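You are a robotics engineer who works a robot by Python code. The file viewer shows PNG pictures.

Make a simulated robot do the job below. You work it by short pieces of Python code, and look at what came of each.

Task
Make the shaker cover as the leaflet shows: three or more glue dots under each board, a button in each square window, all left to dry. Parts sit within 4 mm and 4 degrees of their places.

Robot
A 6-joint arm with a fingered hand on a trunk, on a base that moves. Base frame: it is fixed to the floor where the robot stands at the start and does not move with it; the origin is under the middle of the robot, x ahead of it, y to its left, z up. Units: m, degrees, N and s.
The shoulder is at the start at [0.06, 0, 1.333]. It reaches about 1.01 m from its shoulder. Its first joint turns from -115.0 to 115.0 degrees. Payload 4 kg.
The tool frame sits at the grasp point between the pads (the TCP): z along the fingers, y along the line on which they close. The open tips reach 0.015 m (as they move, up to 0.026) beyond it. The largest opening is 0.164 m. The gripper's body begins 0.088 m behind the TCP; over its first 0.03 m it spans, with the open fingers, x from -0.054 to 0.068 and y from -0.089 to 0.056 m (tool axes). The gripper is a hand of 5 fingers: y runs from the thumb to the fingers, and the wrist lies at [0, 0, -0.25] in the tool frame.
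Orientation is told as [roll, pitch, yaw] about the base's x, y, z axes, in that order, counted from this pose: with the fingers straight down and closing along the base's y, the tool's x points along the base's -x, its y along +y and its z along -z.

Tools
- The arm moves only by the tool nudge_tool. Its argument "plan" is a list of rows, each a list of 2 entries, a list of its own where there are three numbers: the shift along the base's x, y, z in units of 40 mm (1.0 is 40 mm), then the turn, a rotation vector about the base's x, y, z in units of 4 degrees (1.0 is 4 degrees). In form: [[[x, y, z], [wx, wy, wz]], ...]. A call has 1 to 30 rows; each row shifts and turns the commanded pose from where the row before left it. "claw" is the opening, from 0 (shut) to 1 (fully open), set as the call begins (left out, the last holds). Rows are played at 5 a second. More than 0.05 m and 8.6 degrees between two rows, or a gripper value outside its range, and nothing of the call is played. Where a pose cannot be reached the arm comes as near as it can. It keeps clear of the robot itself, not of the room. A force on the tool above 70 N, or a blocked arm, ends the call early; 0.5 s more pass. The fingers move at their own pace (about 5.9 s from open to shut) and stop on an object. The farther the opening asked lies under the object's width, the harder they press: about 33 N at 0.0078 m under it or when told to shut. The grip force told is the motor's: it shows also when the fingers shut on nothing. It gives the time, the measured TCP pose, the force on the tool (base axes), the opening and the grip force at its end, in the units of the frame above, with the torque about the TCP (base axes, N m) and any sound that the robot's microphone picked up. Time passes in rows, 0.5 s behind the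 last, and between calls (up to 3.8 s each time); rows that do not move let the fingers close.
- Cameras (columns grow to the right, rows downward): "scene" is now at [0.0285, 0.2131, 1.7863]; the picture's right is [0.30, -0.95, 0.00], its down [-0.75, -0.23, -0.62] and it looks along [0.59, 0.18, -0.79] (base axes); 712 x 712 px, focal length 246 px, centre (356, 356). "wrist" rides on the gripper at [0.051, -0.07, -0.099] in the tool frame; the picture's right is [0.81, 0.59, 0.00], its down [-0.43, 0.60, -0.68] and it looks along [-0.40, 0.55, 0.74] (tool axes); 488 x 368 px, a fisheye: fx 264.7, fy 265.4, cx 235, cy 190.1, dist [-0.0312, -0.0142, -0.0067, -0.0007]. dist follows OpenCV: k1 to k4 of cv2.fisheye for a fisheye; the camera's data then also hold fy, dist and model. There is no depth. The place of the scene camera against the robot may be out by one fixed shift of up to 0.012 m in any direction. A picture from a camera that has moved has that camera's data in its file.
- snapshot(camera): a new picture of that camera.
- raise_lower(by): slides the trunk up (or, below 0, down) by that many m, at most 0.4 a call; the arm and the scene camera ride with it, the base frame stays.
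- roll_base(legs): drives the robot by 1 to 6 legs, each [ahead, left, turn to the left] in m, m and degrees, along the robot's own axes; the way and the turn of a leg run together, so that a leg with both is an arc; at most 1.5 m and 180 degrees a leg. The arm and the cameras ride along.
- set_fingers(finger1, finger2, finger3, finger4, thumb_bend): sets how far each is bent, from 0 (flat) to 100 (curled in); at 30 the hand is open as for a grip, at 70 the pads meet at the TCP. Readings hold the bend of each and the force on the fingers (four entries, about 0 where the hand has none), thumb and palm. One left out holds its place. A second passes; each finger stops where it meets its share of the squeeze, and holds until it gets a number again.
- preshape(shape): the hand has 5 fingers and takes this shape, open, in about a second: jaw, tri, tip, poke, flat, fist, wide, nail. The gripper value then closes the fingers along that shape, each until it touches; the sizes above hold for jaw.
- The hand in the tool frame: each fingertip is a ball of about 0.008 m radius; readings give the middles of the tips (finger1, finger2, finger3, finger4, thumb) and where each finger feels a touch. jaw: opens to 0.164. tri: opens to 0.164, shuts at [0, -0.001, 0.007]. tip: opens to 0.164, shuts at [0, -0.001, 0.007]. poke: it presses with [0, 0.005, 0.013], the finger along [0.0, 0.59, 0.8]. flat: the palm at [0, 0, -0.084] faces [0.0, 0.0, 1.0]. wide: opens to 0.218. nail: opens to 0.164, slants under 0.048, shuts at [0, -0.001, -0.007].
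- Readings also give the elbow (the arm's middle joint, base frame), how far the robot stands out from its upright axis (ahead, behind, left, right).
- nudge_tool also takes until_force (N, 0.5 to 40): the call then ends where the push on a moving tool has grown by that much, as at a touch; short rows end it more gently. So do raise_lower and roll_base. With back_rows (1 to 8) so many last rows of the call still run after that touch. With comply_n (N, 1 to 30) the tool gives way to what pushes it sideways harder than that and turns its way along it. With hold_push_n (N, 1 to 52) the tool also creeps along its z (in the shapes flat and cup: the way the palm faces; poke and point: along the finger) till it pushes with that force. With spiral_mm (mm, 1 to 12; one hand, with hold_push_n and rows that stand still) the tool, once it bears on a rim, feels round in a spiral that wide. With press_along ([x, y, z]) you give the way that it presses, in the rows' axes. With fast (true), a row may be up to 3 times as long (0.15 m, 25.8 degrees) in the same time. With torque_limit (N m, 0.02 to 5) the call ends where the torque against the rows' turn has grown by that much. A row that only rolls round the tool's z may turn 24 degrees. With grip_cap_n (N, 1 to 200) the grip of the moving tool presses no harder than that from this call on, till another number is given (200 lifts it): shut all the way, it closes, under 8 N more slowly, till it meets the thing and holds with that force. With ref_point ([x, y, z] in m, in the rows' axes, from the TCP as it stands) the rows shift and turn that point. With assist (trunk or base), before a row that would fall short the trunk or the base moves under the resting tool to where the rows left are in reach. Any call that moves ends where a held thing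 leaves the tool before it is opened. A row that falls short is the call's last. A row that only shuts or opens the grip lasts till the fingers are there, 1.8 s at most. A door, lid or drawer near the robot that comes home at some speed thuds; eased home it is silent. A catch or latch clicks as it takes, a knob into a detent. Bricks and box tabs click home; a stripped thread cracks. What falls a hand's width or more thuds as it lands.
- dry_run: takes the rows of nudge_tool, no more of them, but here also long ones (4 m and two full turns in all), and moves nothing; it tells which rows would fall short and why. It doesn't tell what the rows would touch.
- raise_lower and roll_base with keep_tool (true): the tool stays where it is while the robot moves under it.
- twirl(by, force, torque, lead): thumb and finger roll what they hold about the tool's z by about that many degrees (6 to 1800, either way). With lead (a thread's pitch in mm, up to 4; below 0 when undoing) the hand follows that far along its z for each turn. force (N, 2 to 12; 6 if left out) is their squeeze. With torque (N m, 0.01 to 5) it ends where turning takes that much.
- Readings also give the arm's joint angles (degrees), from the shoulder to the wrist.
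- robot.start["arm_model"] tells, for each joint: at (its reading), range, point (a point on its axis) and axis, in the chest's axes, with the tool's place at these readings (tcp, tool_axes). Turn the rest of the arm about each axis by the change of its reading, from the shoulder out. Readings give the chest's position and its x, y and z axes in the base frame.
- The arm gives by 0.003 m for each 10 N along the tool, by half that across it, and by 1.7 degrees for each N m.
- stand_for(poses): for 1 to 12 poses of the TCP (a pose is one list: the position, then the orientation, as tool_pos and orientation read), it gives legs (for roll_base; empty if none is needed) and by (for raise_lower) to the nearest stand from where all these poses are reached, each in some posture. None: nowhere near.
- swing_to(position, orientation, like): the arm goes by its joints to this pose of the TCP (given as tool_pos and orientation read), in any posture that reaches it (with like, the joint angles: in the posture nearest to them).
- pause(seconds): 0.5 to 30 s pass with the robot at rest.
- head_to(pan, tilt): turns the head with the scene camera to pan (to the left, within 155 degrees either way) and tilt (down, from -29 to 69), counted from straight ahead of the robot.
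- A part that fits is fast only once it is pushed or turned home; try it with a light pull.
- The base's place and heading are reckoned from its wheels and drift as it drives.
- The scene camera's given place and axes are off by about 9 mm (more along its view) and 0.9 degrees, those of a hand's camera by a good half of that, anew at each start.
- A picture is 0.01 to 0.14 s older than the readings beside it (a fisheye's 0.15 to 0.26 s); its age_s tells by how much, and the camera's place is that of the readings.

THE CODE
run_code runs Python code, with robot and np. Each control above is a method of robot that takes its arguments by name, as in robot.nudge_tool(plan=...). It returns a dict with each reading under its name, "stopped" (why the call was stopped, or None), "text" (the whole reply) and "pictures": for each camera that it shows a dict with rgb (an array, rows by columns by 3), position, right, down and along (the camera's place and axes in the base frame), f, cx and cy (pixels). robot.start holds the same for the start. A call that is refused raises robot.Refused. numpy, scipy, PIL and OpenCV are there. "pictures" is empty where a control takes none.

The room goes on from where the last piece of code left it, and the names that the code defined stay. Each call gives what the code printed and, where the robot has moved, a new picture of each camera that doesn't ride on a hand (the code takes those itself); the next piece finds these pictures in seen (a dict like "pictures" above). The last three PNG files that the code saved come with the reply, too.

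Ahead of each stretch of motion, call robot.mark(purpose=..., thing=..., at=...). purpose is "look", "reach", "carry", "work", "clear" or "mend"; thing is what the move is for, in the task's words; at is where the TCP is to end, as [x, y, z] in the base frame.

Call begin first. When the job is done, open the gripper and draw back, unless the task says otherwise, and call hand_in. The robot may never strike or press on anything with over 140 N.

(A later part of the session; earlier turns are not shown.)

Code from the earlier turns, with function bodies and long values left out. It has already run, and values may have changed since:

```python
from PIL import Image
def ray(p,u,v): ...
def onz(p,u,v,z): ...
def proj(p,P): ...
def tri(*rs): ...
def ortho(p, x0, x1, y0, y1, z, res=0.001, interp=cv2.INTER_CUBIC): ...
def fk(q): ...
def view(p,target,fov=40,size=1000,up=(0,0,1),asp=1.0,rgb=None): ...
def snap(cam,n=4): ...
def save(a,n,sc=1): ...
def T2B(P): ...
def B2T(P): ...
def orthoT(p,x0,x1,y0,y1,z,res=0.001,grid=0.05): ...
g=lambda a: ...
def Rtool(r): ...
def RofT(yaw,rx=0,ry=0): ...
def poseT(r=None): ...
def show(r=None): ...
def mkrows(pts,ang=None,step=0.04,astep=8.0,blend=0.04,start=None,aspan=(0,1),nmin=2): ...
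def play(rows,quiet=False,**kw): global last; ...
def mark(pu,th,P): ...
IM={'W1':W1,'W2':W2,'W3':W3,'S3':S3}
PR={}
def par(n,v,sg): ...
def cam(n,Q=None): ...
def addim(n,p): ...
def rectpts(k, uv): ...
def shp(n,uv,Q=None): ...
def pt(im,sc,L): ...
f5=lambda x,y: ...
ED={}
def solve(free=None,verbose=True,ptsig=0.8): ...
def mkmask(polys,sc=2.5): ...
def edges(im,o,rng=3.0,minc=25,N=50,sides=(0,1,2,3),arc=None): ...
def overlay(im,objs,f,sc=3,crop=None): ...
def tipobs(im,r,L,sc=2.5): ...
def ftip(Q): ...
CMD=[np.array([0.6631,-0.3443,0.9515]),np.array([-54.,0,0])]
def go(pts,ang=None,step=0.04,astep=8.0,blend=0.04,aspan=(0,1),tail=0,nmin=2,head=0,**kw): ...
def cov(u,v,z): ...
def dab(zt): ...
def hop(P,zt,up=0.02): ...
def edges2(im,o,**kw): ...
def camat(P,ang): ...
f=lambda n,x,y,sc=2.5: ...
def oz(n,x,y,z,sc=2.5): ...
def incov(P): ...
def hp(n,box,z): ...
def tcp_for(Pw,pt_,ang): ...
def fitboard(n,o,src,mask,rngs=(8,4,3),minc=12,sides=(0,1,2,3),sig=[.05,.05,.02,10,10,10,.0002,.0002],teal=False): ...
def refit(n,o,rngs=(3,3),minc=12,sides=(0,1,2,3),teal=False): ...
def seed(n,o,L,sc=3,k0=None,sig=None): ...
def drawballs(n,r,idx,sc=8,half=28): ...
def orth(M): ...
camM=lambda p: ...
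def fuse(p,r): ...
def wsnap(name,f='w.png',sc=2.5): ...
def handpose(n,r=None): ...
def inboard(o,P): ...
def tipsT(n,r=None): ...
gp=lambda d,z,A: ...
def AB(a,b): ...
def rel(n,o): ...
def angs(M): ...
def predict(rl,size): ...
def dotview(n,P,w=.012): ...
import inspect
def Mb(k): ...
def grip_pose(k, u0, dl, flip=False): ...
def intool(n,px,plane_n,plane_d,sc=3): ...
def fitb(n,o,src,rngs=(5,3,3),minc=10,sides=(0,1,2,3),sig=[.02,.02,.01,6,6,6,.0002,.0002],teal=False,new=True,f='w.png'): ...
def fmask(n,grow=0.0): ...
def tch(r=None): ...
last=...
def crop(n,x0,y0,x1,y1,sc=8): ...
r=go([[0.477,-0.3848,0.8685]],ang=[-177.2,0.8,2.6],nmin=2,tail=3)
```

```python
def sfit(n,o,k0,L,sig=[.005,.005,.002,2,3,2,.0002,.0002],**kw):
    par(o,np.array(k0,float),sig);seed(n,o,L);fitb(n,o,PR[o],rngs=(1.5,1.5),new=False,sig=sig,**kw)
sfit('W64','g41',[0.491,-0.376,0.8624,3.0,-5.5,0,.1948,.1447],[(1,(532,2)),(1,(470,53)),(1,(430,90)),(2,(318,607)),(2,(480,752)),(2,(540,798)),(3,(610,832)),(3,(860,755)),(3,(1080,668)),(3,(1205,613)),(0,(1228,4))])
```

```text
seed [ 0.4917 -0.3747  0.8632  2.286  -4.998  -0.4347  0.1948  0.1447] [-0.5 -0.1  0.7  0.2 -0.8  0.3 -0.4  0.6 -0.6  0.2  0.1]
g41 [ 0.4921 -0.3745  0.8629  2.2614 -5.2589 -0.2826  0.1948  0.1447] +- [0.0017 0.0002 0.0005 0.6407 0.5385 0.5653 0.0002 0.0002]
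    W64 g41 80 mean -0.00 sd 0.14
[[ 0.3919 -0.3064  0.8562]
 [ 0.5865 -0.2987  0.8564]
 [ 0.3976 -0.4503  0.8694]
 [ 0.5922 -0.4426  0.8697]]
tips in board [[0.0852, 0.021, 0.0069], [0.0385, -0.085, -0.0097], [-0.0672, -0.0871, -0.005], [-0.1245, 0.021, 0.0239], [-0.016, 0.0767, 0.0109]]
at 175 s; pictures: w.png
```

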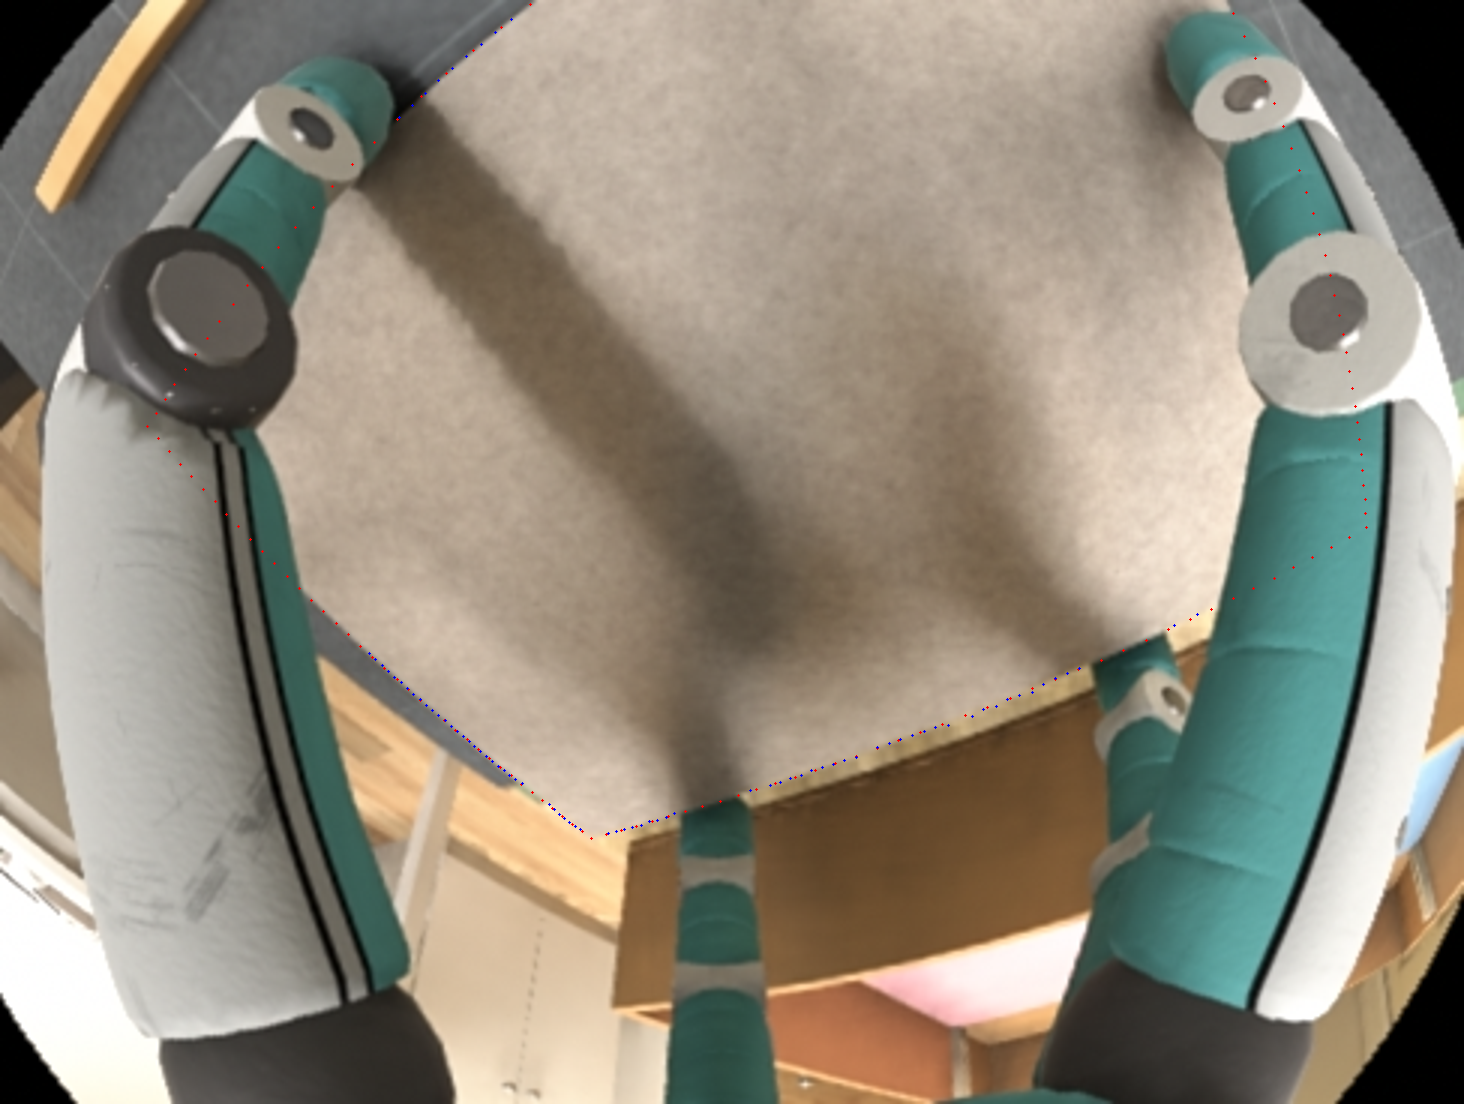

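```python
r=go([[0.477,-0.3812,0.8694],[0.477,-0.3812,0.8645]],ang=[-177.7,-0.3,2.6],step=0.003,blend=0.001,aspan=(0.3,1),tail=1);tch()
if r['stopped']: CMD[:]=list(poseT())
fitb('W65','g42',np.r_[0.492,-0.3748,0.8648,2.3,0,5.3,.1948,.1447],rngs=(3,2,2),sig=[.005,.005,.002,2,3,2,.0002,.0002])
print(tipsT('W65').round(4))
```

```text
t 176.5 P [ 0.4764 -0.3809  0.8659] ang [-177.6   -0.3    2.4] F [0.7, 0.9, 1.7] M [0.1, -0.01, -0.01] open 0.1026 gf 0.8 ff [0.4, 0.2, 0.1, 0.0, 0.8, 0.1] bend [16.0, 30.0, 30.0, 9.0, 30.0] stop None
   ['touch: [[0.1023, -0.0332, 0.0035], -, -, -, [-0.0002, -0.0915, 0.0125]]', "joints allow a turn about the tool's z of: [120.0, -220.0]"]
touch-tip [[-0.0004, 0.001, 0.006], None, None, None, [0.0002, -0.0007, 0.0064]]
tips [[0.1027, -0.0342, -0.0025], [0.0528, 0.0726, 0.0056], [-0.0534, 0.0732, 0.0071], [-0.11, -0.0362, -0.0086], [-0.0004, -0.0908, 0.0061]]
g42 [ 0.4904 -0.3749  0.8653  0.196  -0.8877  3.2173  0.1948  0.1447] +- [0.0036 0.0036 0.0018 1.352  2.1005 0.9425 0.0002 0.0002]
    W65 g42 43 mean 0.04 sd 0.24
[[ 0.3928 -0.3028  0.8696]
 [ 0.5873 -0.3023  0.8587]
 [ 0.3934 -0.4475  0.8718]
 [ 0.5879 -0.4469  0.8609]]
tips in board [[0.0879, 0.0309, 0.005], [0.0424, -0.0777, -0.005], [-0.0637, -0.0824, -0.0081], [-0.1247, 0.0246, 0.0079], [-0.0172, 0.0835, -0.0046]]
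[[ 0.5783 -0.3436  0.8648]
 [ 0.5327 -0.4525  0.859 ]
 [ 0.4266 -0.4576  0.862 ]
 [ 0.3662 -0.3506  0.8798]
 [ 0.4726 -0.2915  0.8604]]
at 176 s; pictures: scene, w.png
```

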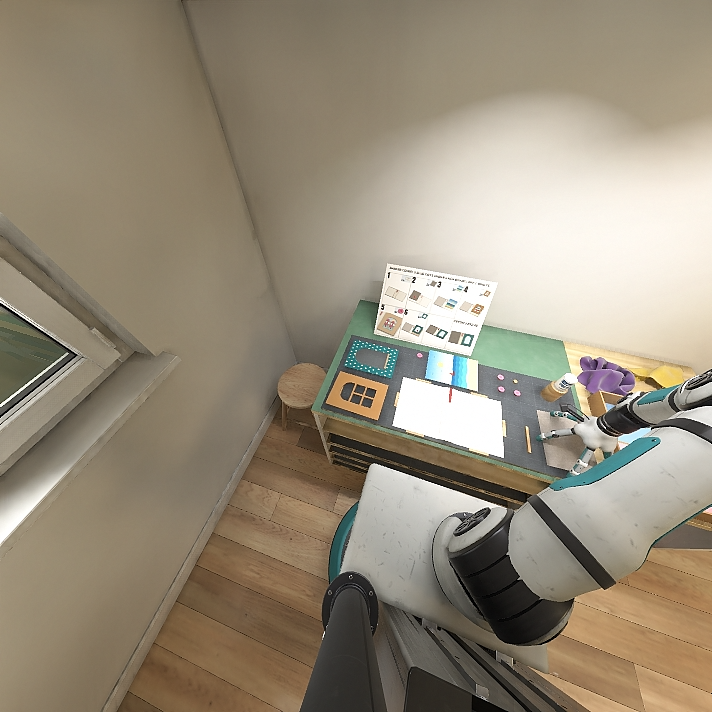

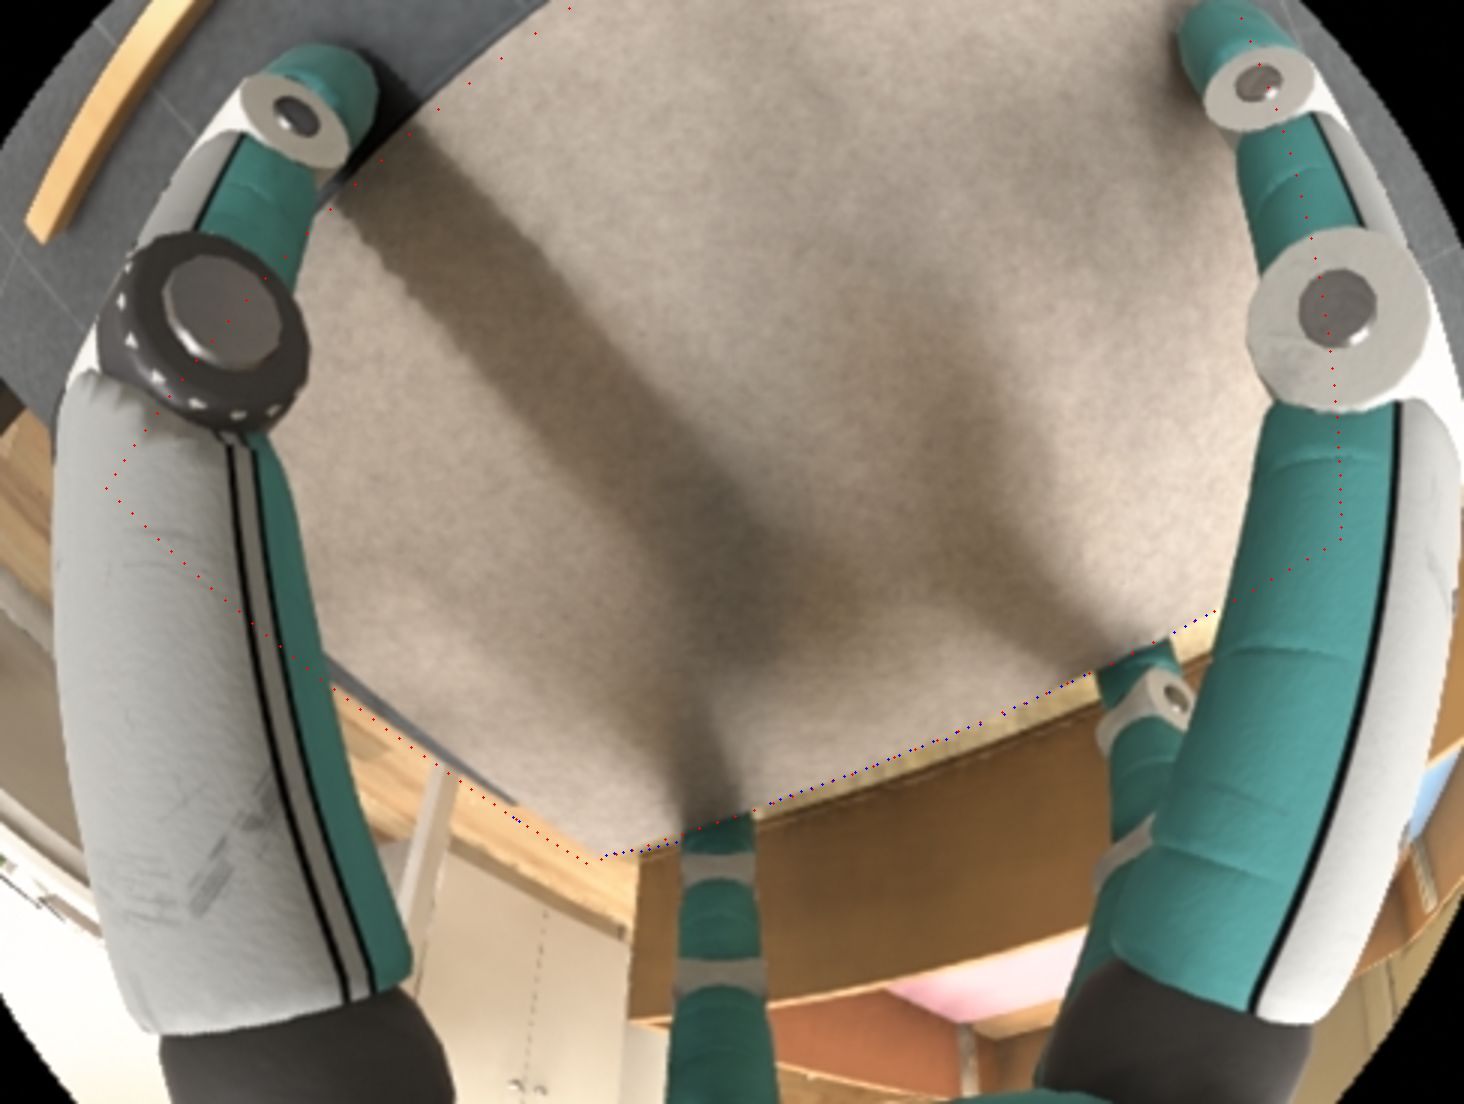

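```python
src=inspect.getsource(edges)
src2=src.replace("j=4+np.argmax(gr[4:-4])\n","j=4+np.argmax(gr[4:-4])\n        if INNER:\n            pk=[m for m in range(5,len(gr)-5) if gr[m]>=gr[m-3:m+4].max() and gr[m]>max(minc,0.3*gr[j])]\n            if not pk: continue\n            j=pk[0]\n")
assert src2!=src
INNER=True;edges_old=edges;exec(src2)
fitb('W65','g42',np.r_[0.492,-0.3748,0.864,2.3,-2,3,.1948,.1447],rngs=(8,4,2),sig=[.005,.005,.002,2,3,3,.0002,.0002],new=False,minc=12)
```

```text
g42 [ 0.4929 -0.3724  0.8635  1.9257 -3.5424  1.9018  0.1948  0.1447] +- [0.0014 0.0002 0.0004 0.514  0.4477 0.4188 0.0002 0.0002]
    W65 g42 84 mean 0.00 sd 0.11
[[ 0.3931 -0.3034  0.8625]
 [ 0.5877 -0.297   0.8557]
 [ 0.3981 -0.4477  0.8713]
 [ 0.5927 -0.4414  0.8645]]
tips in board [[0.0862, 0.0256, 0.0059], [0.0373, -0.081, -0.0081], [-0.0689, -0.0826, -0.009], [-0.1264, 0.0251, 0.0134], [-0.0175, 0.0816, 0.0012]]
at 176 s; pictures: w.png
```

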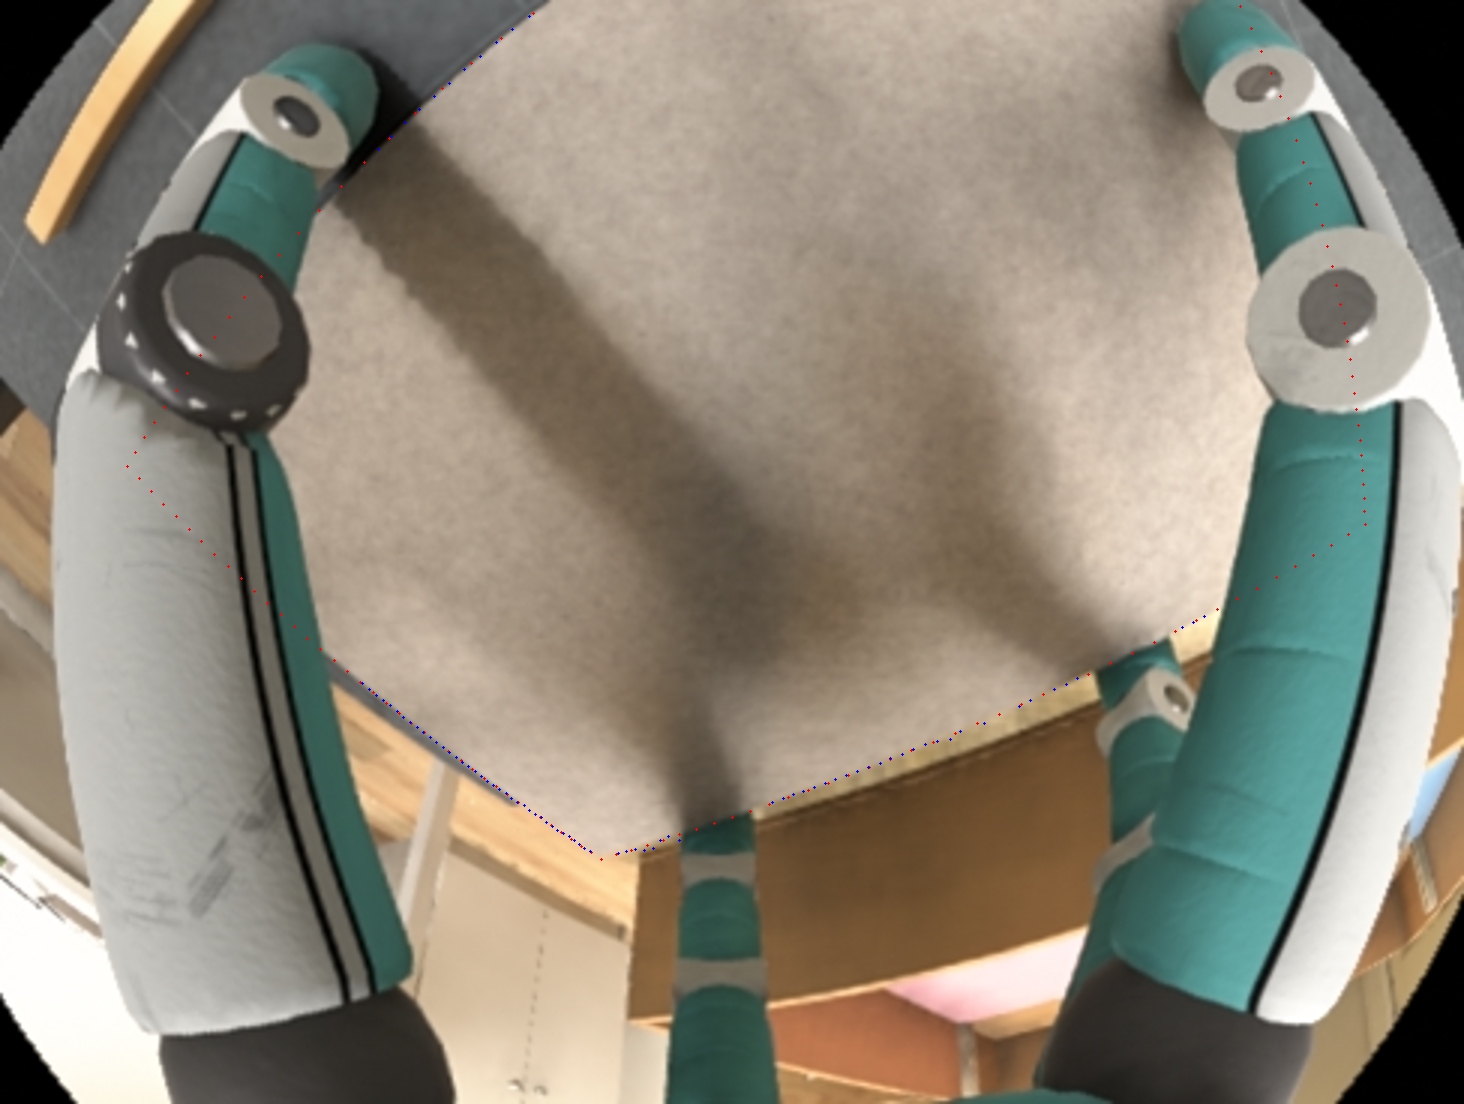

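```python
last=robot.set_fingers(finger1=23);show();tch()
fitb('W66','g43',np.r_[0.492,-0.373,0.8648,2.0,-1,4.5,.1948,.1447],rngs=(7,4,2),sig=[.005,.005,.002,2,3,3,.0002,.0002],minc=12)
print(tipsT('W66').round(4))
```

```text
t 177.6 P [ 0.4764 -0.381   0.866 ] ang [-177.7   -0.2    2.3] F [0.7, 0.1, 1.4] M [0.05, -0.09, 0.01] open 0.0999 gf 0.6 ff [1.1, 0.0, 0.0, 0.1, 0.1, 0.0] bend [19.0, 30.0, 30.0, 9.0, 26.0] stop None
   ['mean force: [0.24, 0.15, 1.03]', 'touch: [[0.0981, -0.0316, 0.0062], -, -, -, -]']
touch-tip [[-0.0001, 0.0006, 0.0073], None, None, None, None]
tips [[0.0982, -0.0322, -0.0011], [0.0528, 0.0726, 0.0056], [-0.0534, 0.0732, 0.0071], [-0.11, -0.0362, -0.0086], [-0.0002, -0.0911, 0.0048]]
g43 [ 0.491  -0.3713  0.8643  2.0692 -0.6295  5.5061  0.1948  0.1447] +- [0.0005 0.0002 0.0003 0.2509 0.2442 0.2119 0.0002 0.0002]
    W66 g43 82 mean 0.02 sd 0.16
[[ 0.3915 -0.3025  0.8731]
 [ 0.5853 -0.2955  0.8544]
 [ 0.3968 -0.4471  0.8742]
 [ 0.5906 -0.4401  0.8555]]
tips in board [[0.0835, 0.0232, 0.0075], [0.0392, -0.0818, -0.0024], [-0.0668, -0.083, -0.0099], [-0.1248, 0.0259, 0.0031], [-0.0148, 0.0815, -0.0037]]
[[ 0.5739 -0.3451  0.8635]
 [ 0.5328 -0.4517  0.8588]
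 [ 0.4267 -0.4568  0.8615]
 [ 0.3662 -0.3498  0.8792]
 [ 0.473  -0.2904  0.8614]]
at 178 s; pictures: scene, w.png
```

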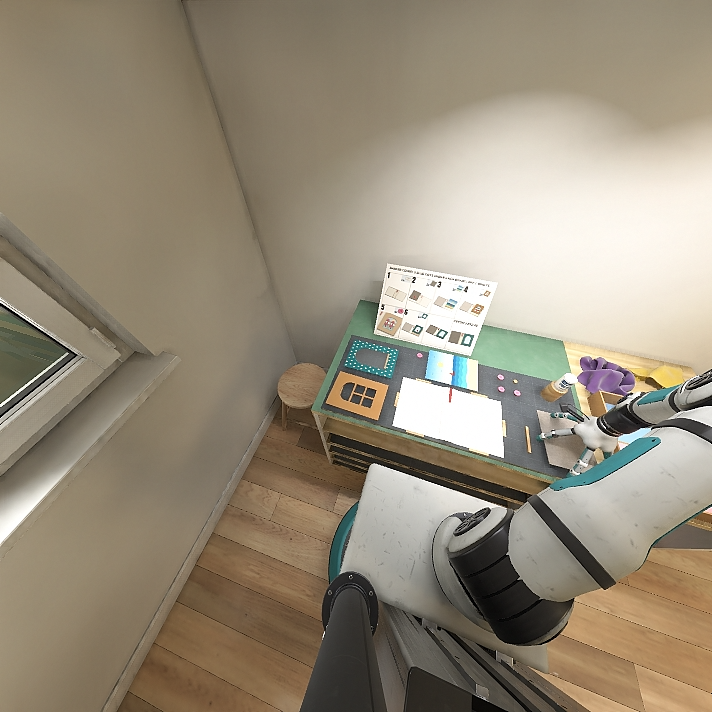

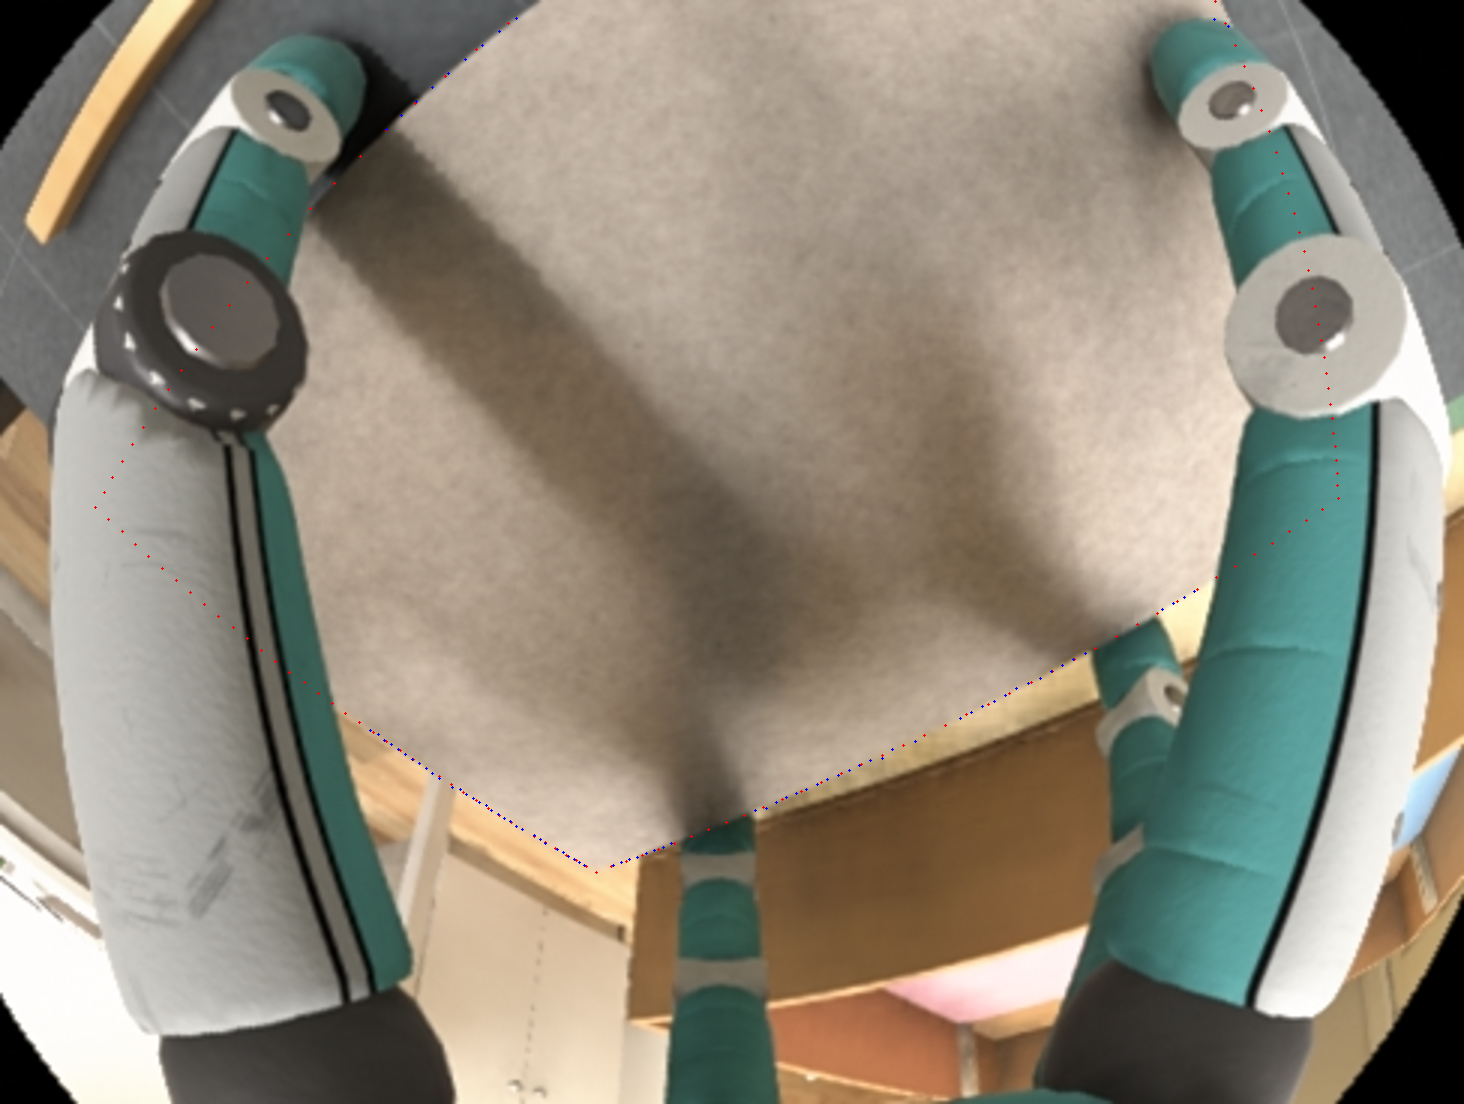

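```python
last=robot.set_fingers(thumb_bend=34.7,finger2=31.5,finger3=31.5);show();tch()
fitb('W67','g44',PR['g43'],rngs=(5,3,2),sig=[.003,.005,.002,2,3,3,.0002,.0002],minc=12,f=None)
if last['finger forces'][4]>0.7:
    last=robot.set_fingers(finger1=5);show();tch()
    fitb('W68','g45',PR['g44'],rngs=(5,3,2),sig=[.003,.005,.002,2,3,3,.0002,.0002],minc=12)
    print(tipsT('W68').round(4))
```

```text
t 178.9 P [ 0.4763 -0.3812  0.8663] ang [-177.7   -0.2    2.3] F [0.1, 1.3, 1.6] M [0.05, -0.18, 0.0] open 0.0988 gf 1.8 ff [1.7, 1.2, 0.1, 0.1, 0.4, 0.0] bend [19.0, 31.0, 31.0, 9.0, 32.0] stop None
   ['mean force: [0.22, 0.01, 1.44]', 'touch: [[0.0979, -0.0318, 0.0071], [0.0528, 0.0645, 0.0034], -, -, [-0.0005, -0.0829, 0.0016]]']
touch-tip [[-0.0001, 0.0005, 0.007], [0.0006, -0.0065, -0.0034], None, None, [-0.0007, 0.0054, -0.0039]]
tips [[0.098, -0.0323, 0.0001], [0.0522, 0.071, 0.0068], [-0.0517, 0.0726, 0.0072], [-0.11, -0.0362, -0.0086], [0.0002, -0.0883, 0.0055]]
g44 [ 0.4916 -0.3714  0.8645  1.8256 -0.5191  5.7193  0.1948  0.1447] +- [0.0005 0.0002 0.0003 0.2505 0.2436 0.2147 0.0002 0.0002]
    W67 g44 77 mean 0.02 sd 0.15
[[ 0.3924 -0.3021  0.8738]
 [ 0.5861 -0.296   0.8543]
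 [ 0.3971 -0.4467  0.8746]
 [ 0.5908 -0.4406  0.8552]]
tips in board [[0.0826, 0.0235, 0.0066], [0.0383, -0.0802, -0.0032], [-0.0653, -0.0828, -0.01], [-0.1256, 0.0254, 0.0026], [-0.0152, 0.0786, -0.0046]]
at 179 s; pictures: scene
```

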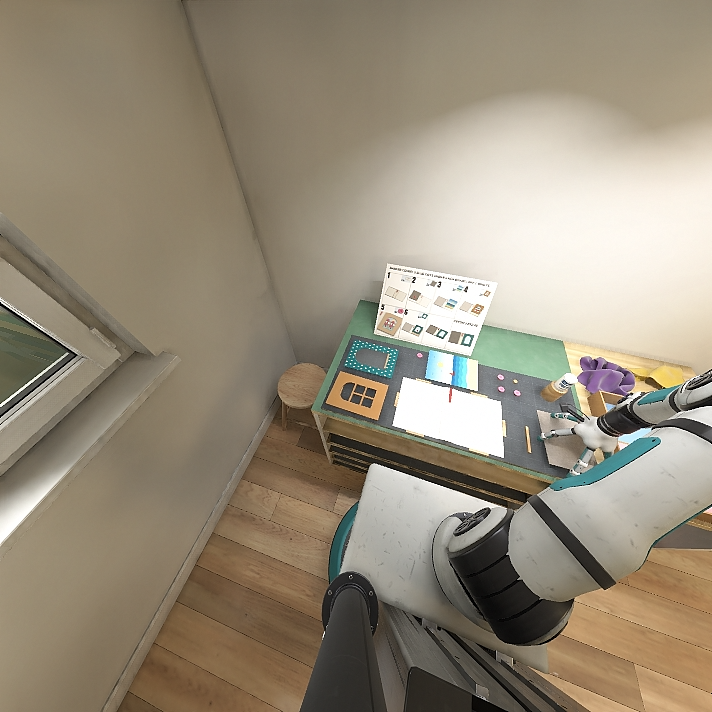

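```python
last=robot.set_fingers(finger1=5);show();tch()
fitb('W68','g45',PR['g44'],rngs=(5,3,2),sig=[.003,.005,.002,2,3,3,.0002,.0002],minc=12)
print(tipsT('W68').round(4))
```

```text
t 180.1 P [ 0.476  -0.3813  0.8655] ang [-177.5   -0.2    2.7] F [0.2, -1.4, 0.9] M [-0.02, -0.02, -0.02] open 0.1086 gf 1.9 ff [0.1, 1.6, 0.0, 0.0, 1.2, 0.0] bend [6.0, 31.0, 31.0, 9.0, 32.0] stop None
   ['mean force: [0.15, 0.33, 1.41]', 'touch: [-, [0.0515, 0.0645, 0.0021], -, -, [0.0004, -0.0814, 0.0027]]']
touch-tip [None, [-0.0004, -0.006, -0.0052], None, None, [0.0003, 0.0057, -0.0026]]
tips [[0.1114, -0.0352, -0.0093], [0.0519, 0.0705, 0.0073], [-0.0517, 0.071, 0.006], [-0.11, -0.0362, -0.0086], [0.0001, -0.0871, 0.0053]]
g45 [ 0.4862 -0.3733  0.8635  3.6558 -1.0292  2.2211  0.1947  0.1448] +- [0.0003 0.0002 0.0002 0.2064 0.2419 0.1662 0.0002 0.0002]
    W68 g45 82 mean 0.01 sd 0.31
[[ 0.3844 -0.3073  0.8663]
 [ 0.5786 -0.2949  0.8585]
 [ 0.3937 -0.4517  0.8685]
 [ 0.5879 -0.4394  0.8607]]
tips in board [[0.1019, 0.0241, 0.0115], [0.04, -0.0801, -0.0062], [-0.0635, -0.0785, -0.0042], [-0.1195, 0.0297, 0.0124], [-0.0084, 0.0785, -0.0015]]
[[ 0.5867 -0.3426  0.8706]
 [ 0.531  -0.4508  0.8569]
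 [ 0.4277 -0.4557  0.863 ]
 [ 0.3656 -0.351   0.8802]
 [ 0.4727 -0.2956  0.8611]]
at 180 s; pictures: scene, w.png
```

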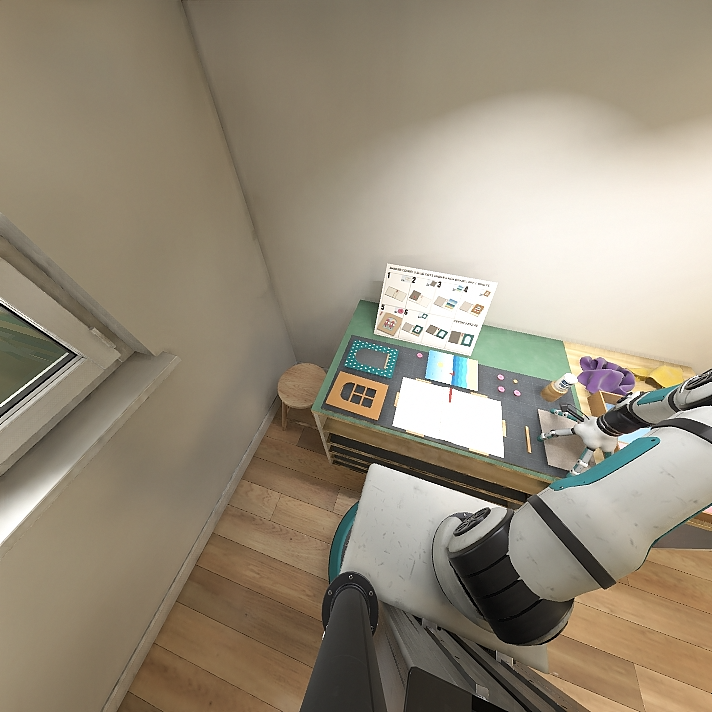

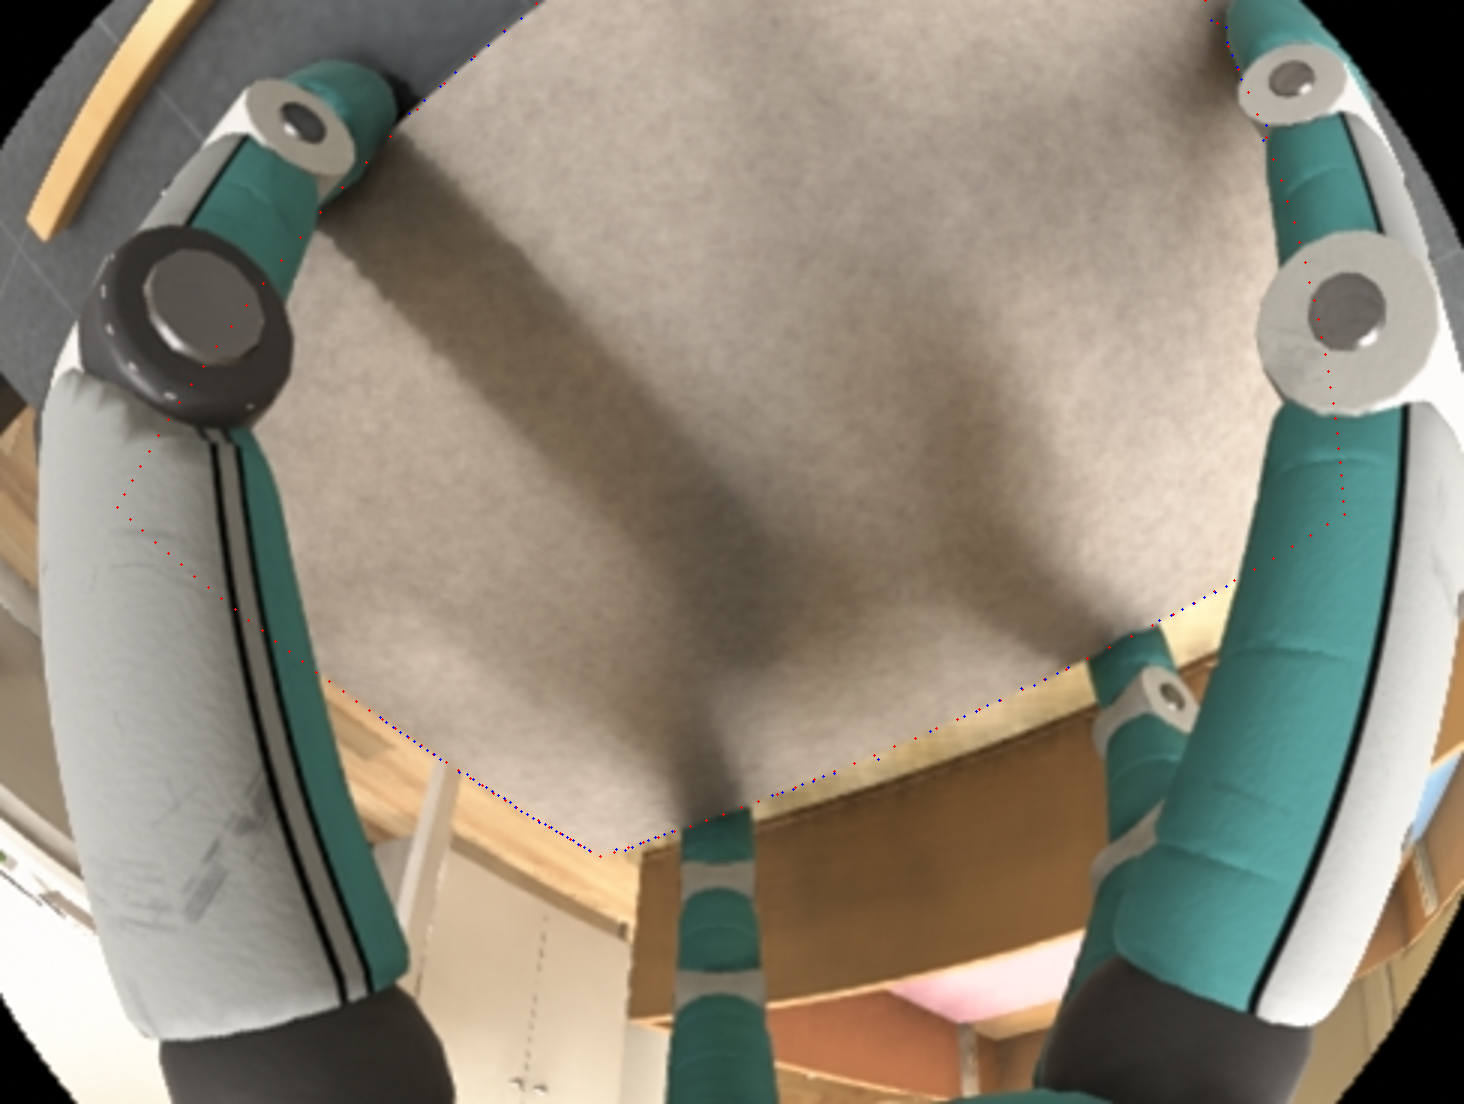

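```python
fitb('W68','g45',PR['g44'],rngs=(6,3,2),sig=[.001,.005,.002,2,3,3,.0002,.0002],minc=12,sides=(1,2,3),new=False,f=None)
fitb('W69','g46',PR['g45'],rngs=(5,3,2),sig=[.001,.005,.002,2,3,3,.0002,.0002],minc=12,sides=(1,2,3))
```

```text
g45 [ 0.4916 -0.3732  0.865   1.8381  0.2975  3.5721  0.1948  0.1447] +- [0.0009 0.0002 0.0004 0.3664 0.3545 0.2598 0.0002 0.0002]
    W68 g45 72 mean 0.01 sd 0.23
[[ 0.3922 -0.304   0.8715]
 [ 0.5865 -0.2977  0.8594]
 [ 0.3968 -0.4486  0.8705]
 [ 0.5911 -0.4423  0.8584]]
tips in board [[0.0954, 0.0275, 0.0114], [0.0373, -0.0789, -0.0052], [-0.0663, -0.0805, -0.0055], [-0.1259, 0.0262, 0.0072], [-0.0162, 0.0781, -0.0054]]
g46 [ 0.4917 -0.3732  0.865   1.836   0.3281  3.5691  0.1948  0.1447] +- [0.0009 0.0002 0.0004 0.3664 0.3541 0.2595 0.0002 0.0002]
    W69 g46 72 mean -0.00 sd 0.22
[[ 0.3922 -0.304   0.8716]
 [ 0.5865 -0.2977  0.8595]
 [ 0.3968 -0.4486  0.8705]
 [ 0.5911 -0.4424  0.8584]]
tips in board [[0.0954, 0.0275, 0.0113], [0.0372, -0.0789, -0.0051], [-0.0664, -0.0805, -0.0055], [-0.126, 0.0262, 0.0072], [-0.0162, 0.0781, -0.0055]]
at 180 s; pictures: w.png
```

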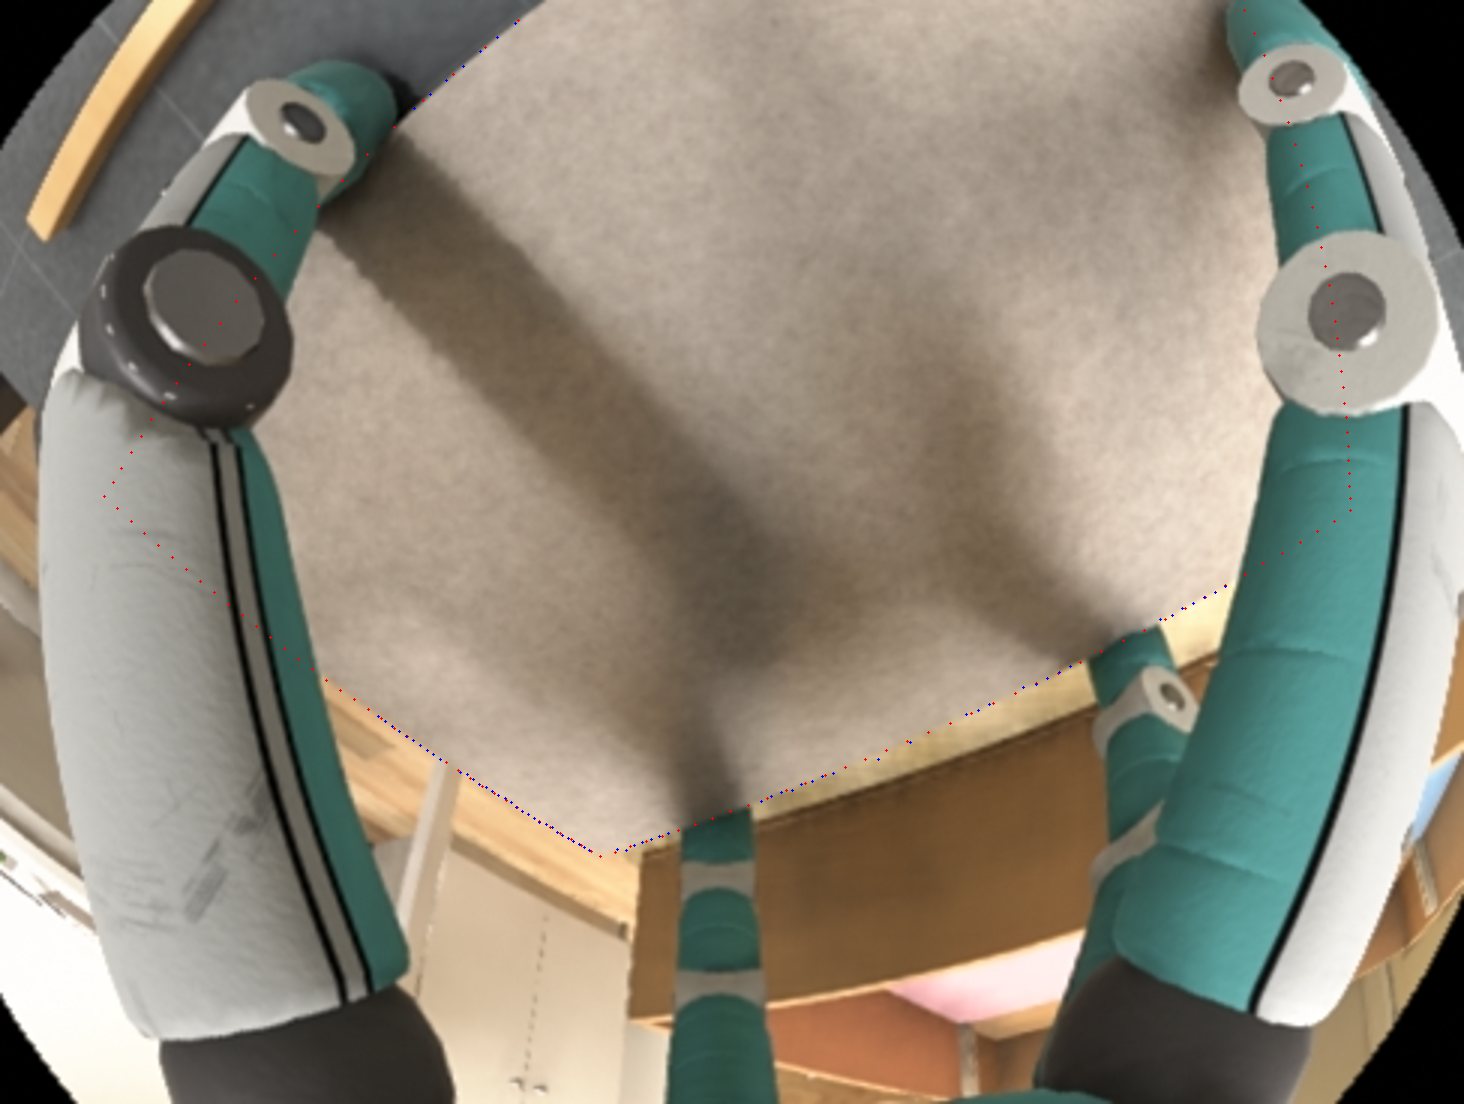

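```python
last=robot.set_fingers(thumb_bend=35,finger3=32.7);show();tch()
fitb('W70','g47',PR['g46'],rngs=(5,3,2),sig=[.001,.005,.002,2,3,3,.0002,.0002],minc=12,sides=(1,2,3))
```

```text
t 181.1 P [ 0.4764 -0.3806  0.8644] ang [-177.5   -0.2    2.7] F [0.3, -0.2, 0.3] M [0.02, 0.01, -0.02] open 0.1085 gf 2.4 ff [0.0, 1.4, 1.0, 0.0, 2.6, 0.0] bend [5.0, 31.0, 31.0, 9.0, 33.0] stop None
   ['mean force: [-0.12, 0.37, 0.54]', 'touch: [-, [0.0519, 0.0648, 0.0023], [-0.0509, 0.0645, 0.0039], -, [-0.0002, -0.0812, 0.0025]]']
touch-tip [None, [0.0005, -0.0074, -0.0036], [-0.0001, -0.0067, -0.0017], None, [-0.0001, 0.0055, -0.0021]]
tips [[0.1114, -0.0352, -0.0093], [0.0514, 0.0722, 0.0059], [-0.0508, 0.0712, 0.0056], [-0.11, -0.0362, -0.0086], [-0.0001, -0.0867, 0.0046]]
g47 [ 0.4916 -0.374   0.8683  1.9888  4.7504  1.3089  0.1948  0.1447] +- [0.0009 0.0001 0.0004 0.3651 0.3484 0.225  0.0002 0.0002]
    W70 g47 69 mean -0.00 sd 0.39
[[ 0.3919 -0.3054  0.8763]
 [ 0.5865 -0.2984  0.8724]
 [ 0.3968 -0.4495  0.8642]
 [ 0.5914 -0.4426  0.8603]]
tips in board [[0.0963, 0.0286, 0.0012], [0.0367, -0.08, -0.0032], [-0.0655, -0.0795, -0.0002], [-0.1251, 0.0285, 0.0064], [-0.0159, 0.0782, -0.014]]
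at 181 s; pictures: scene, w.png
```

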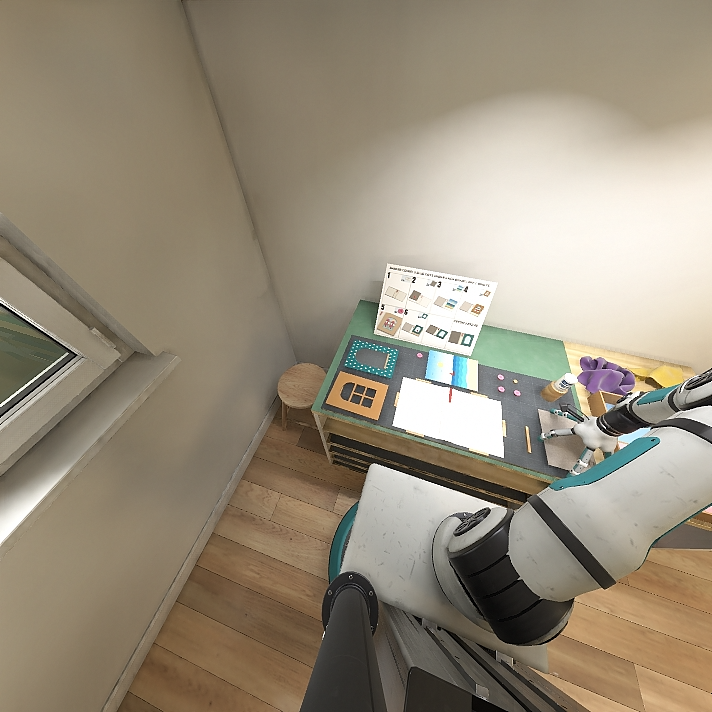

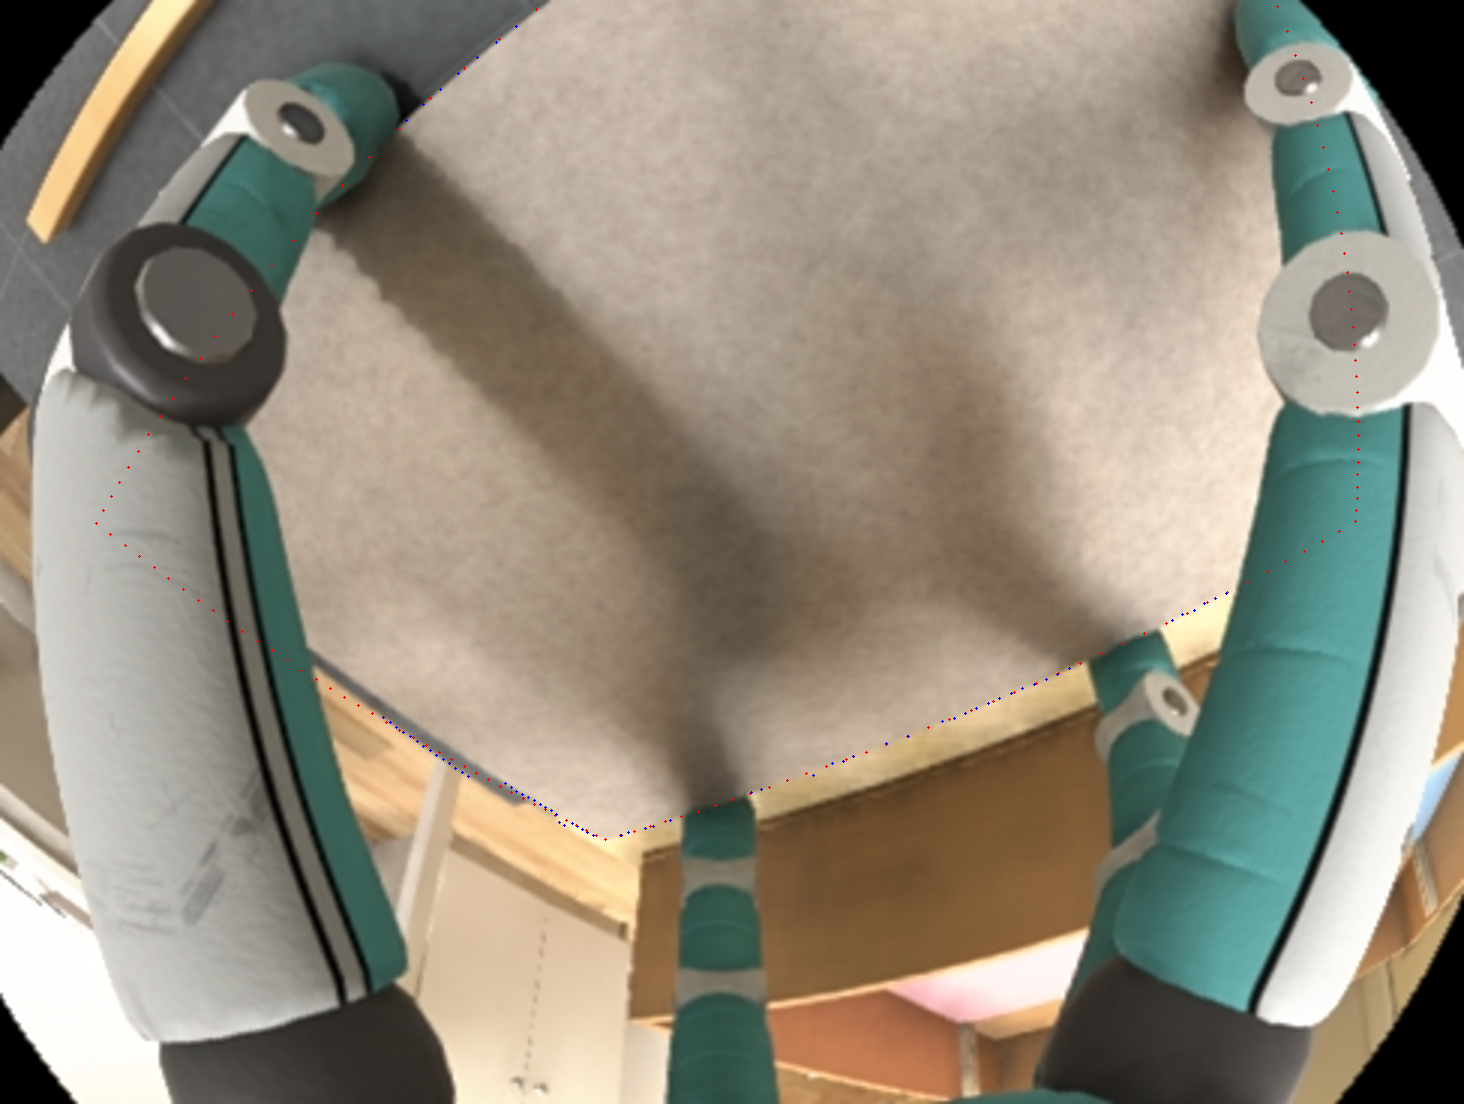

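```python
sfit('W70','g47',PR['g46'],[(1,(545,2)),(1,(470,65)),(1,(420,109)),(2,(316,652)),(2,(430,733)),(2,(520,788)),(3,(630,833)),(3,(860,755)),(3,(1080,664)),(3,(1225,594))],sig=[.001,.005,.002,2,3,3,.0002,.0002],sides=(1,2,3))
print(tipsT('W70').round(4),CMD)
```

```text
seed [ 0.4917 -0.3733  0.8643  2.3903  1.1596  1.0005  0.1948  0.1447] [-0.4  0.6 -0.1  0.4 -0.8  0.4 -0.1  0.1 -0.   0. ]
g47 [ 0.4917 -0.3732  0.8641  1.7159  1.0596  1.3879  0.1948  0.1447] +- [0.0009 0.0002 0.0004 0.3593 0.3376 0.2503 0.0002 0.0002]
    W70 g47 83 mean 0.03 sd 0.20
[[ 0.3923 -0.3038  0.8677]
 [ 0.5869 -0.2979  0.8631]
 [ 0.3966 -0.4484  0.865 ]
 [ 0.5912 -0.4425  0.8604]]
tips in board [[0.0959, 0.0283, 0.0076], [0.0369, -0.0801, -0.004], [-0.0653, -0.0804, -0.0013], [-0.1254, 0.0266, 0.012], [-0.0165, 0.0781, -0.0048]]
[[ 0.5869 -0.3422  0.8699]
 [ 0.5309 -0.4521  0.8577]
 [ 0.4289 -0.4554  0.8628]
 [ 0.3659 -0.3506  0.8796]
 [ 0.4728 -0.2955  0.8612]] [array([ 0.477 , -0.3812,  0.8645]), array([-177.7,   -0.3,    2.6])]
at 181 s; pictures: w.png
```

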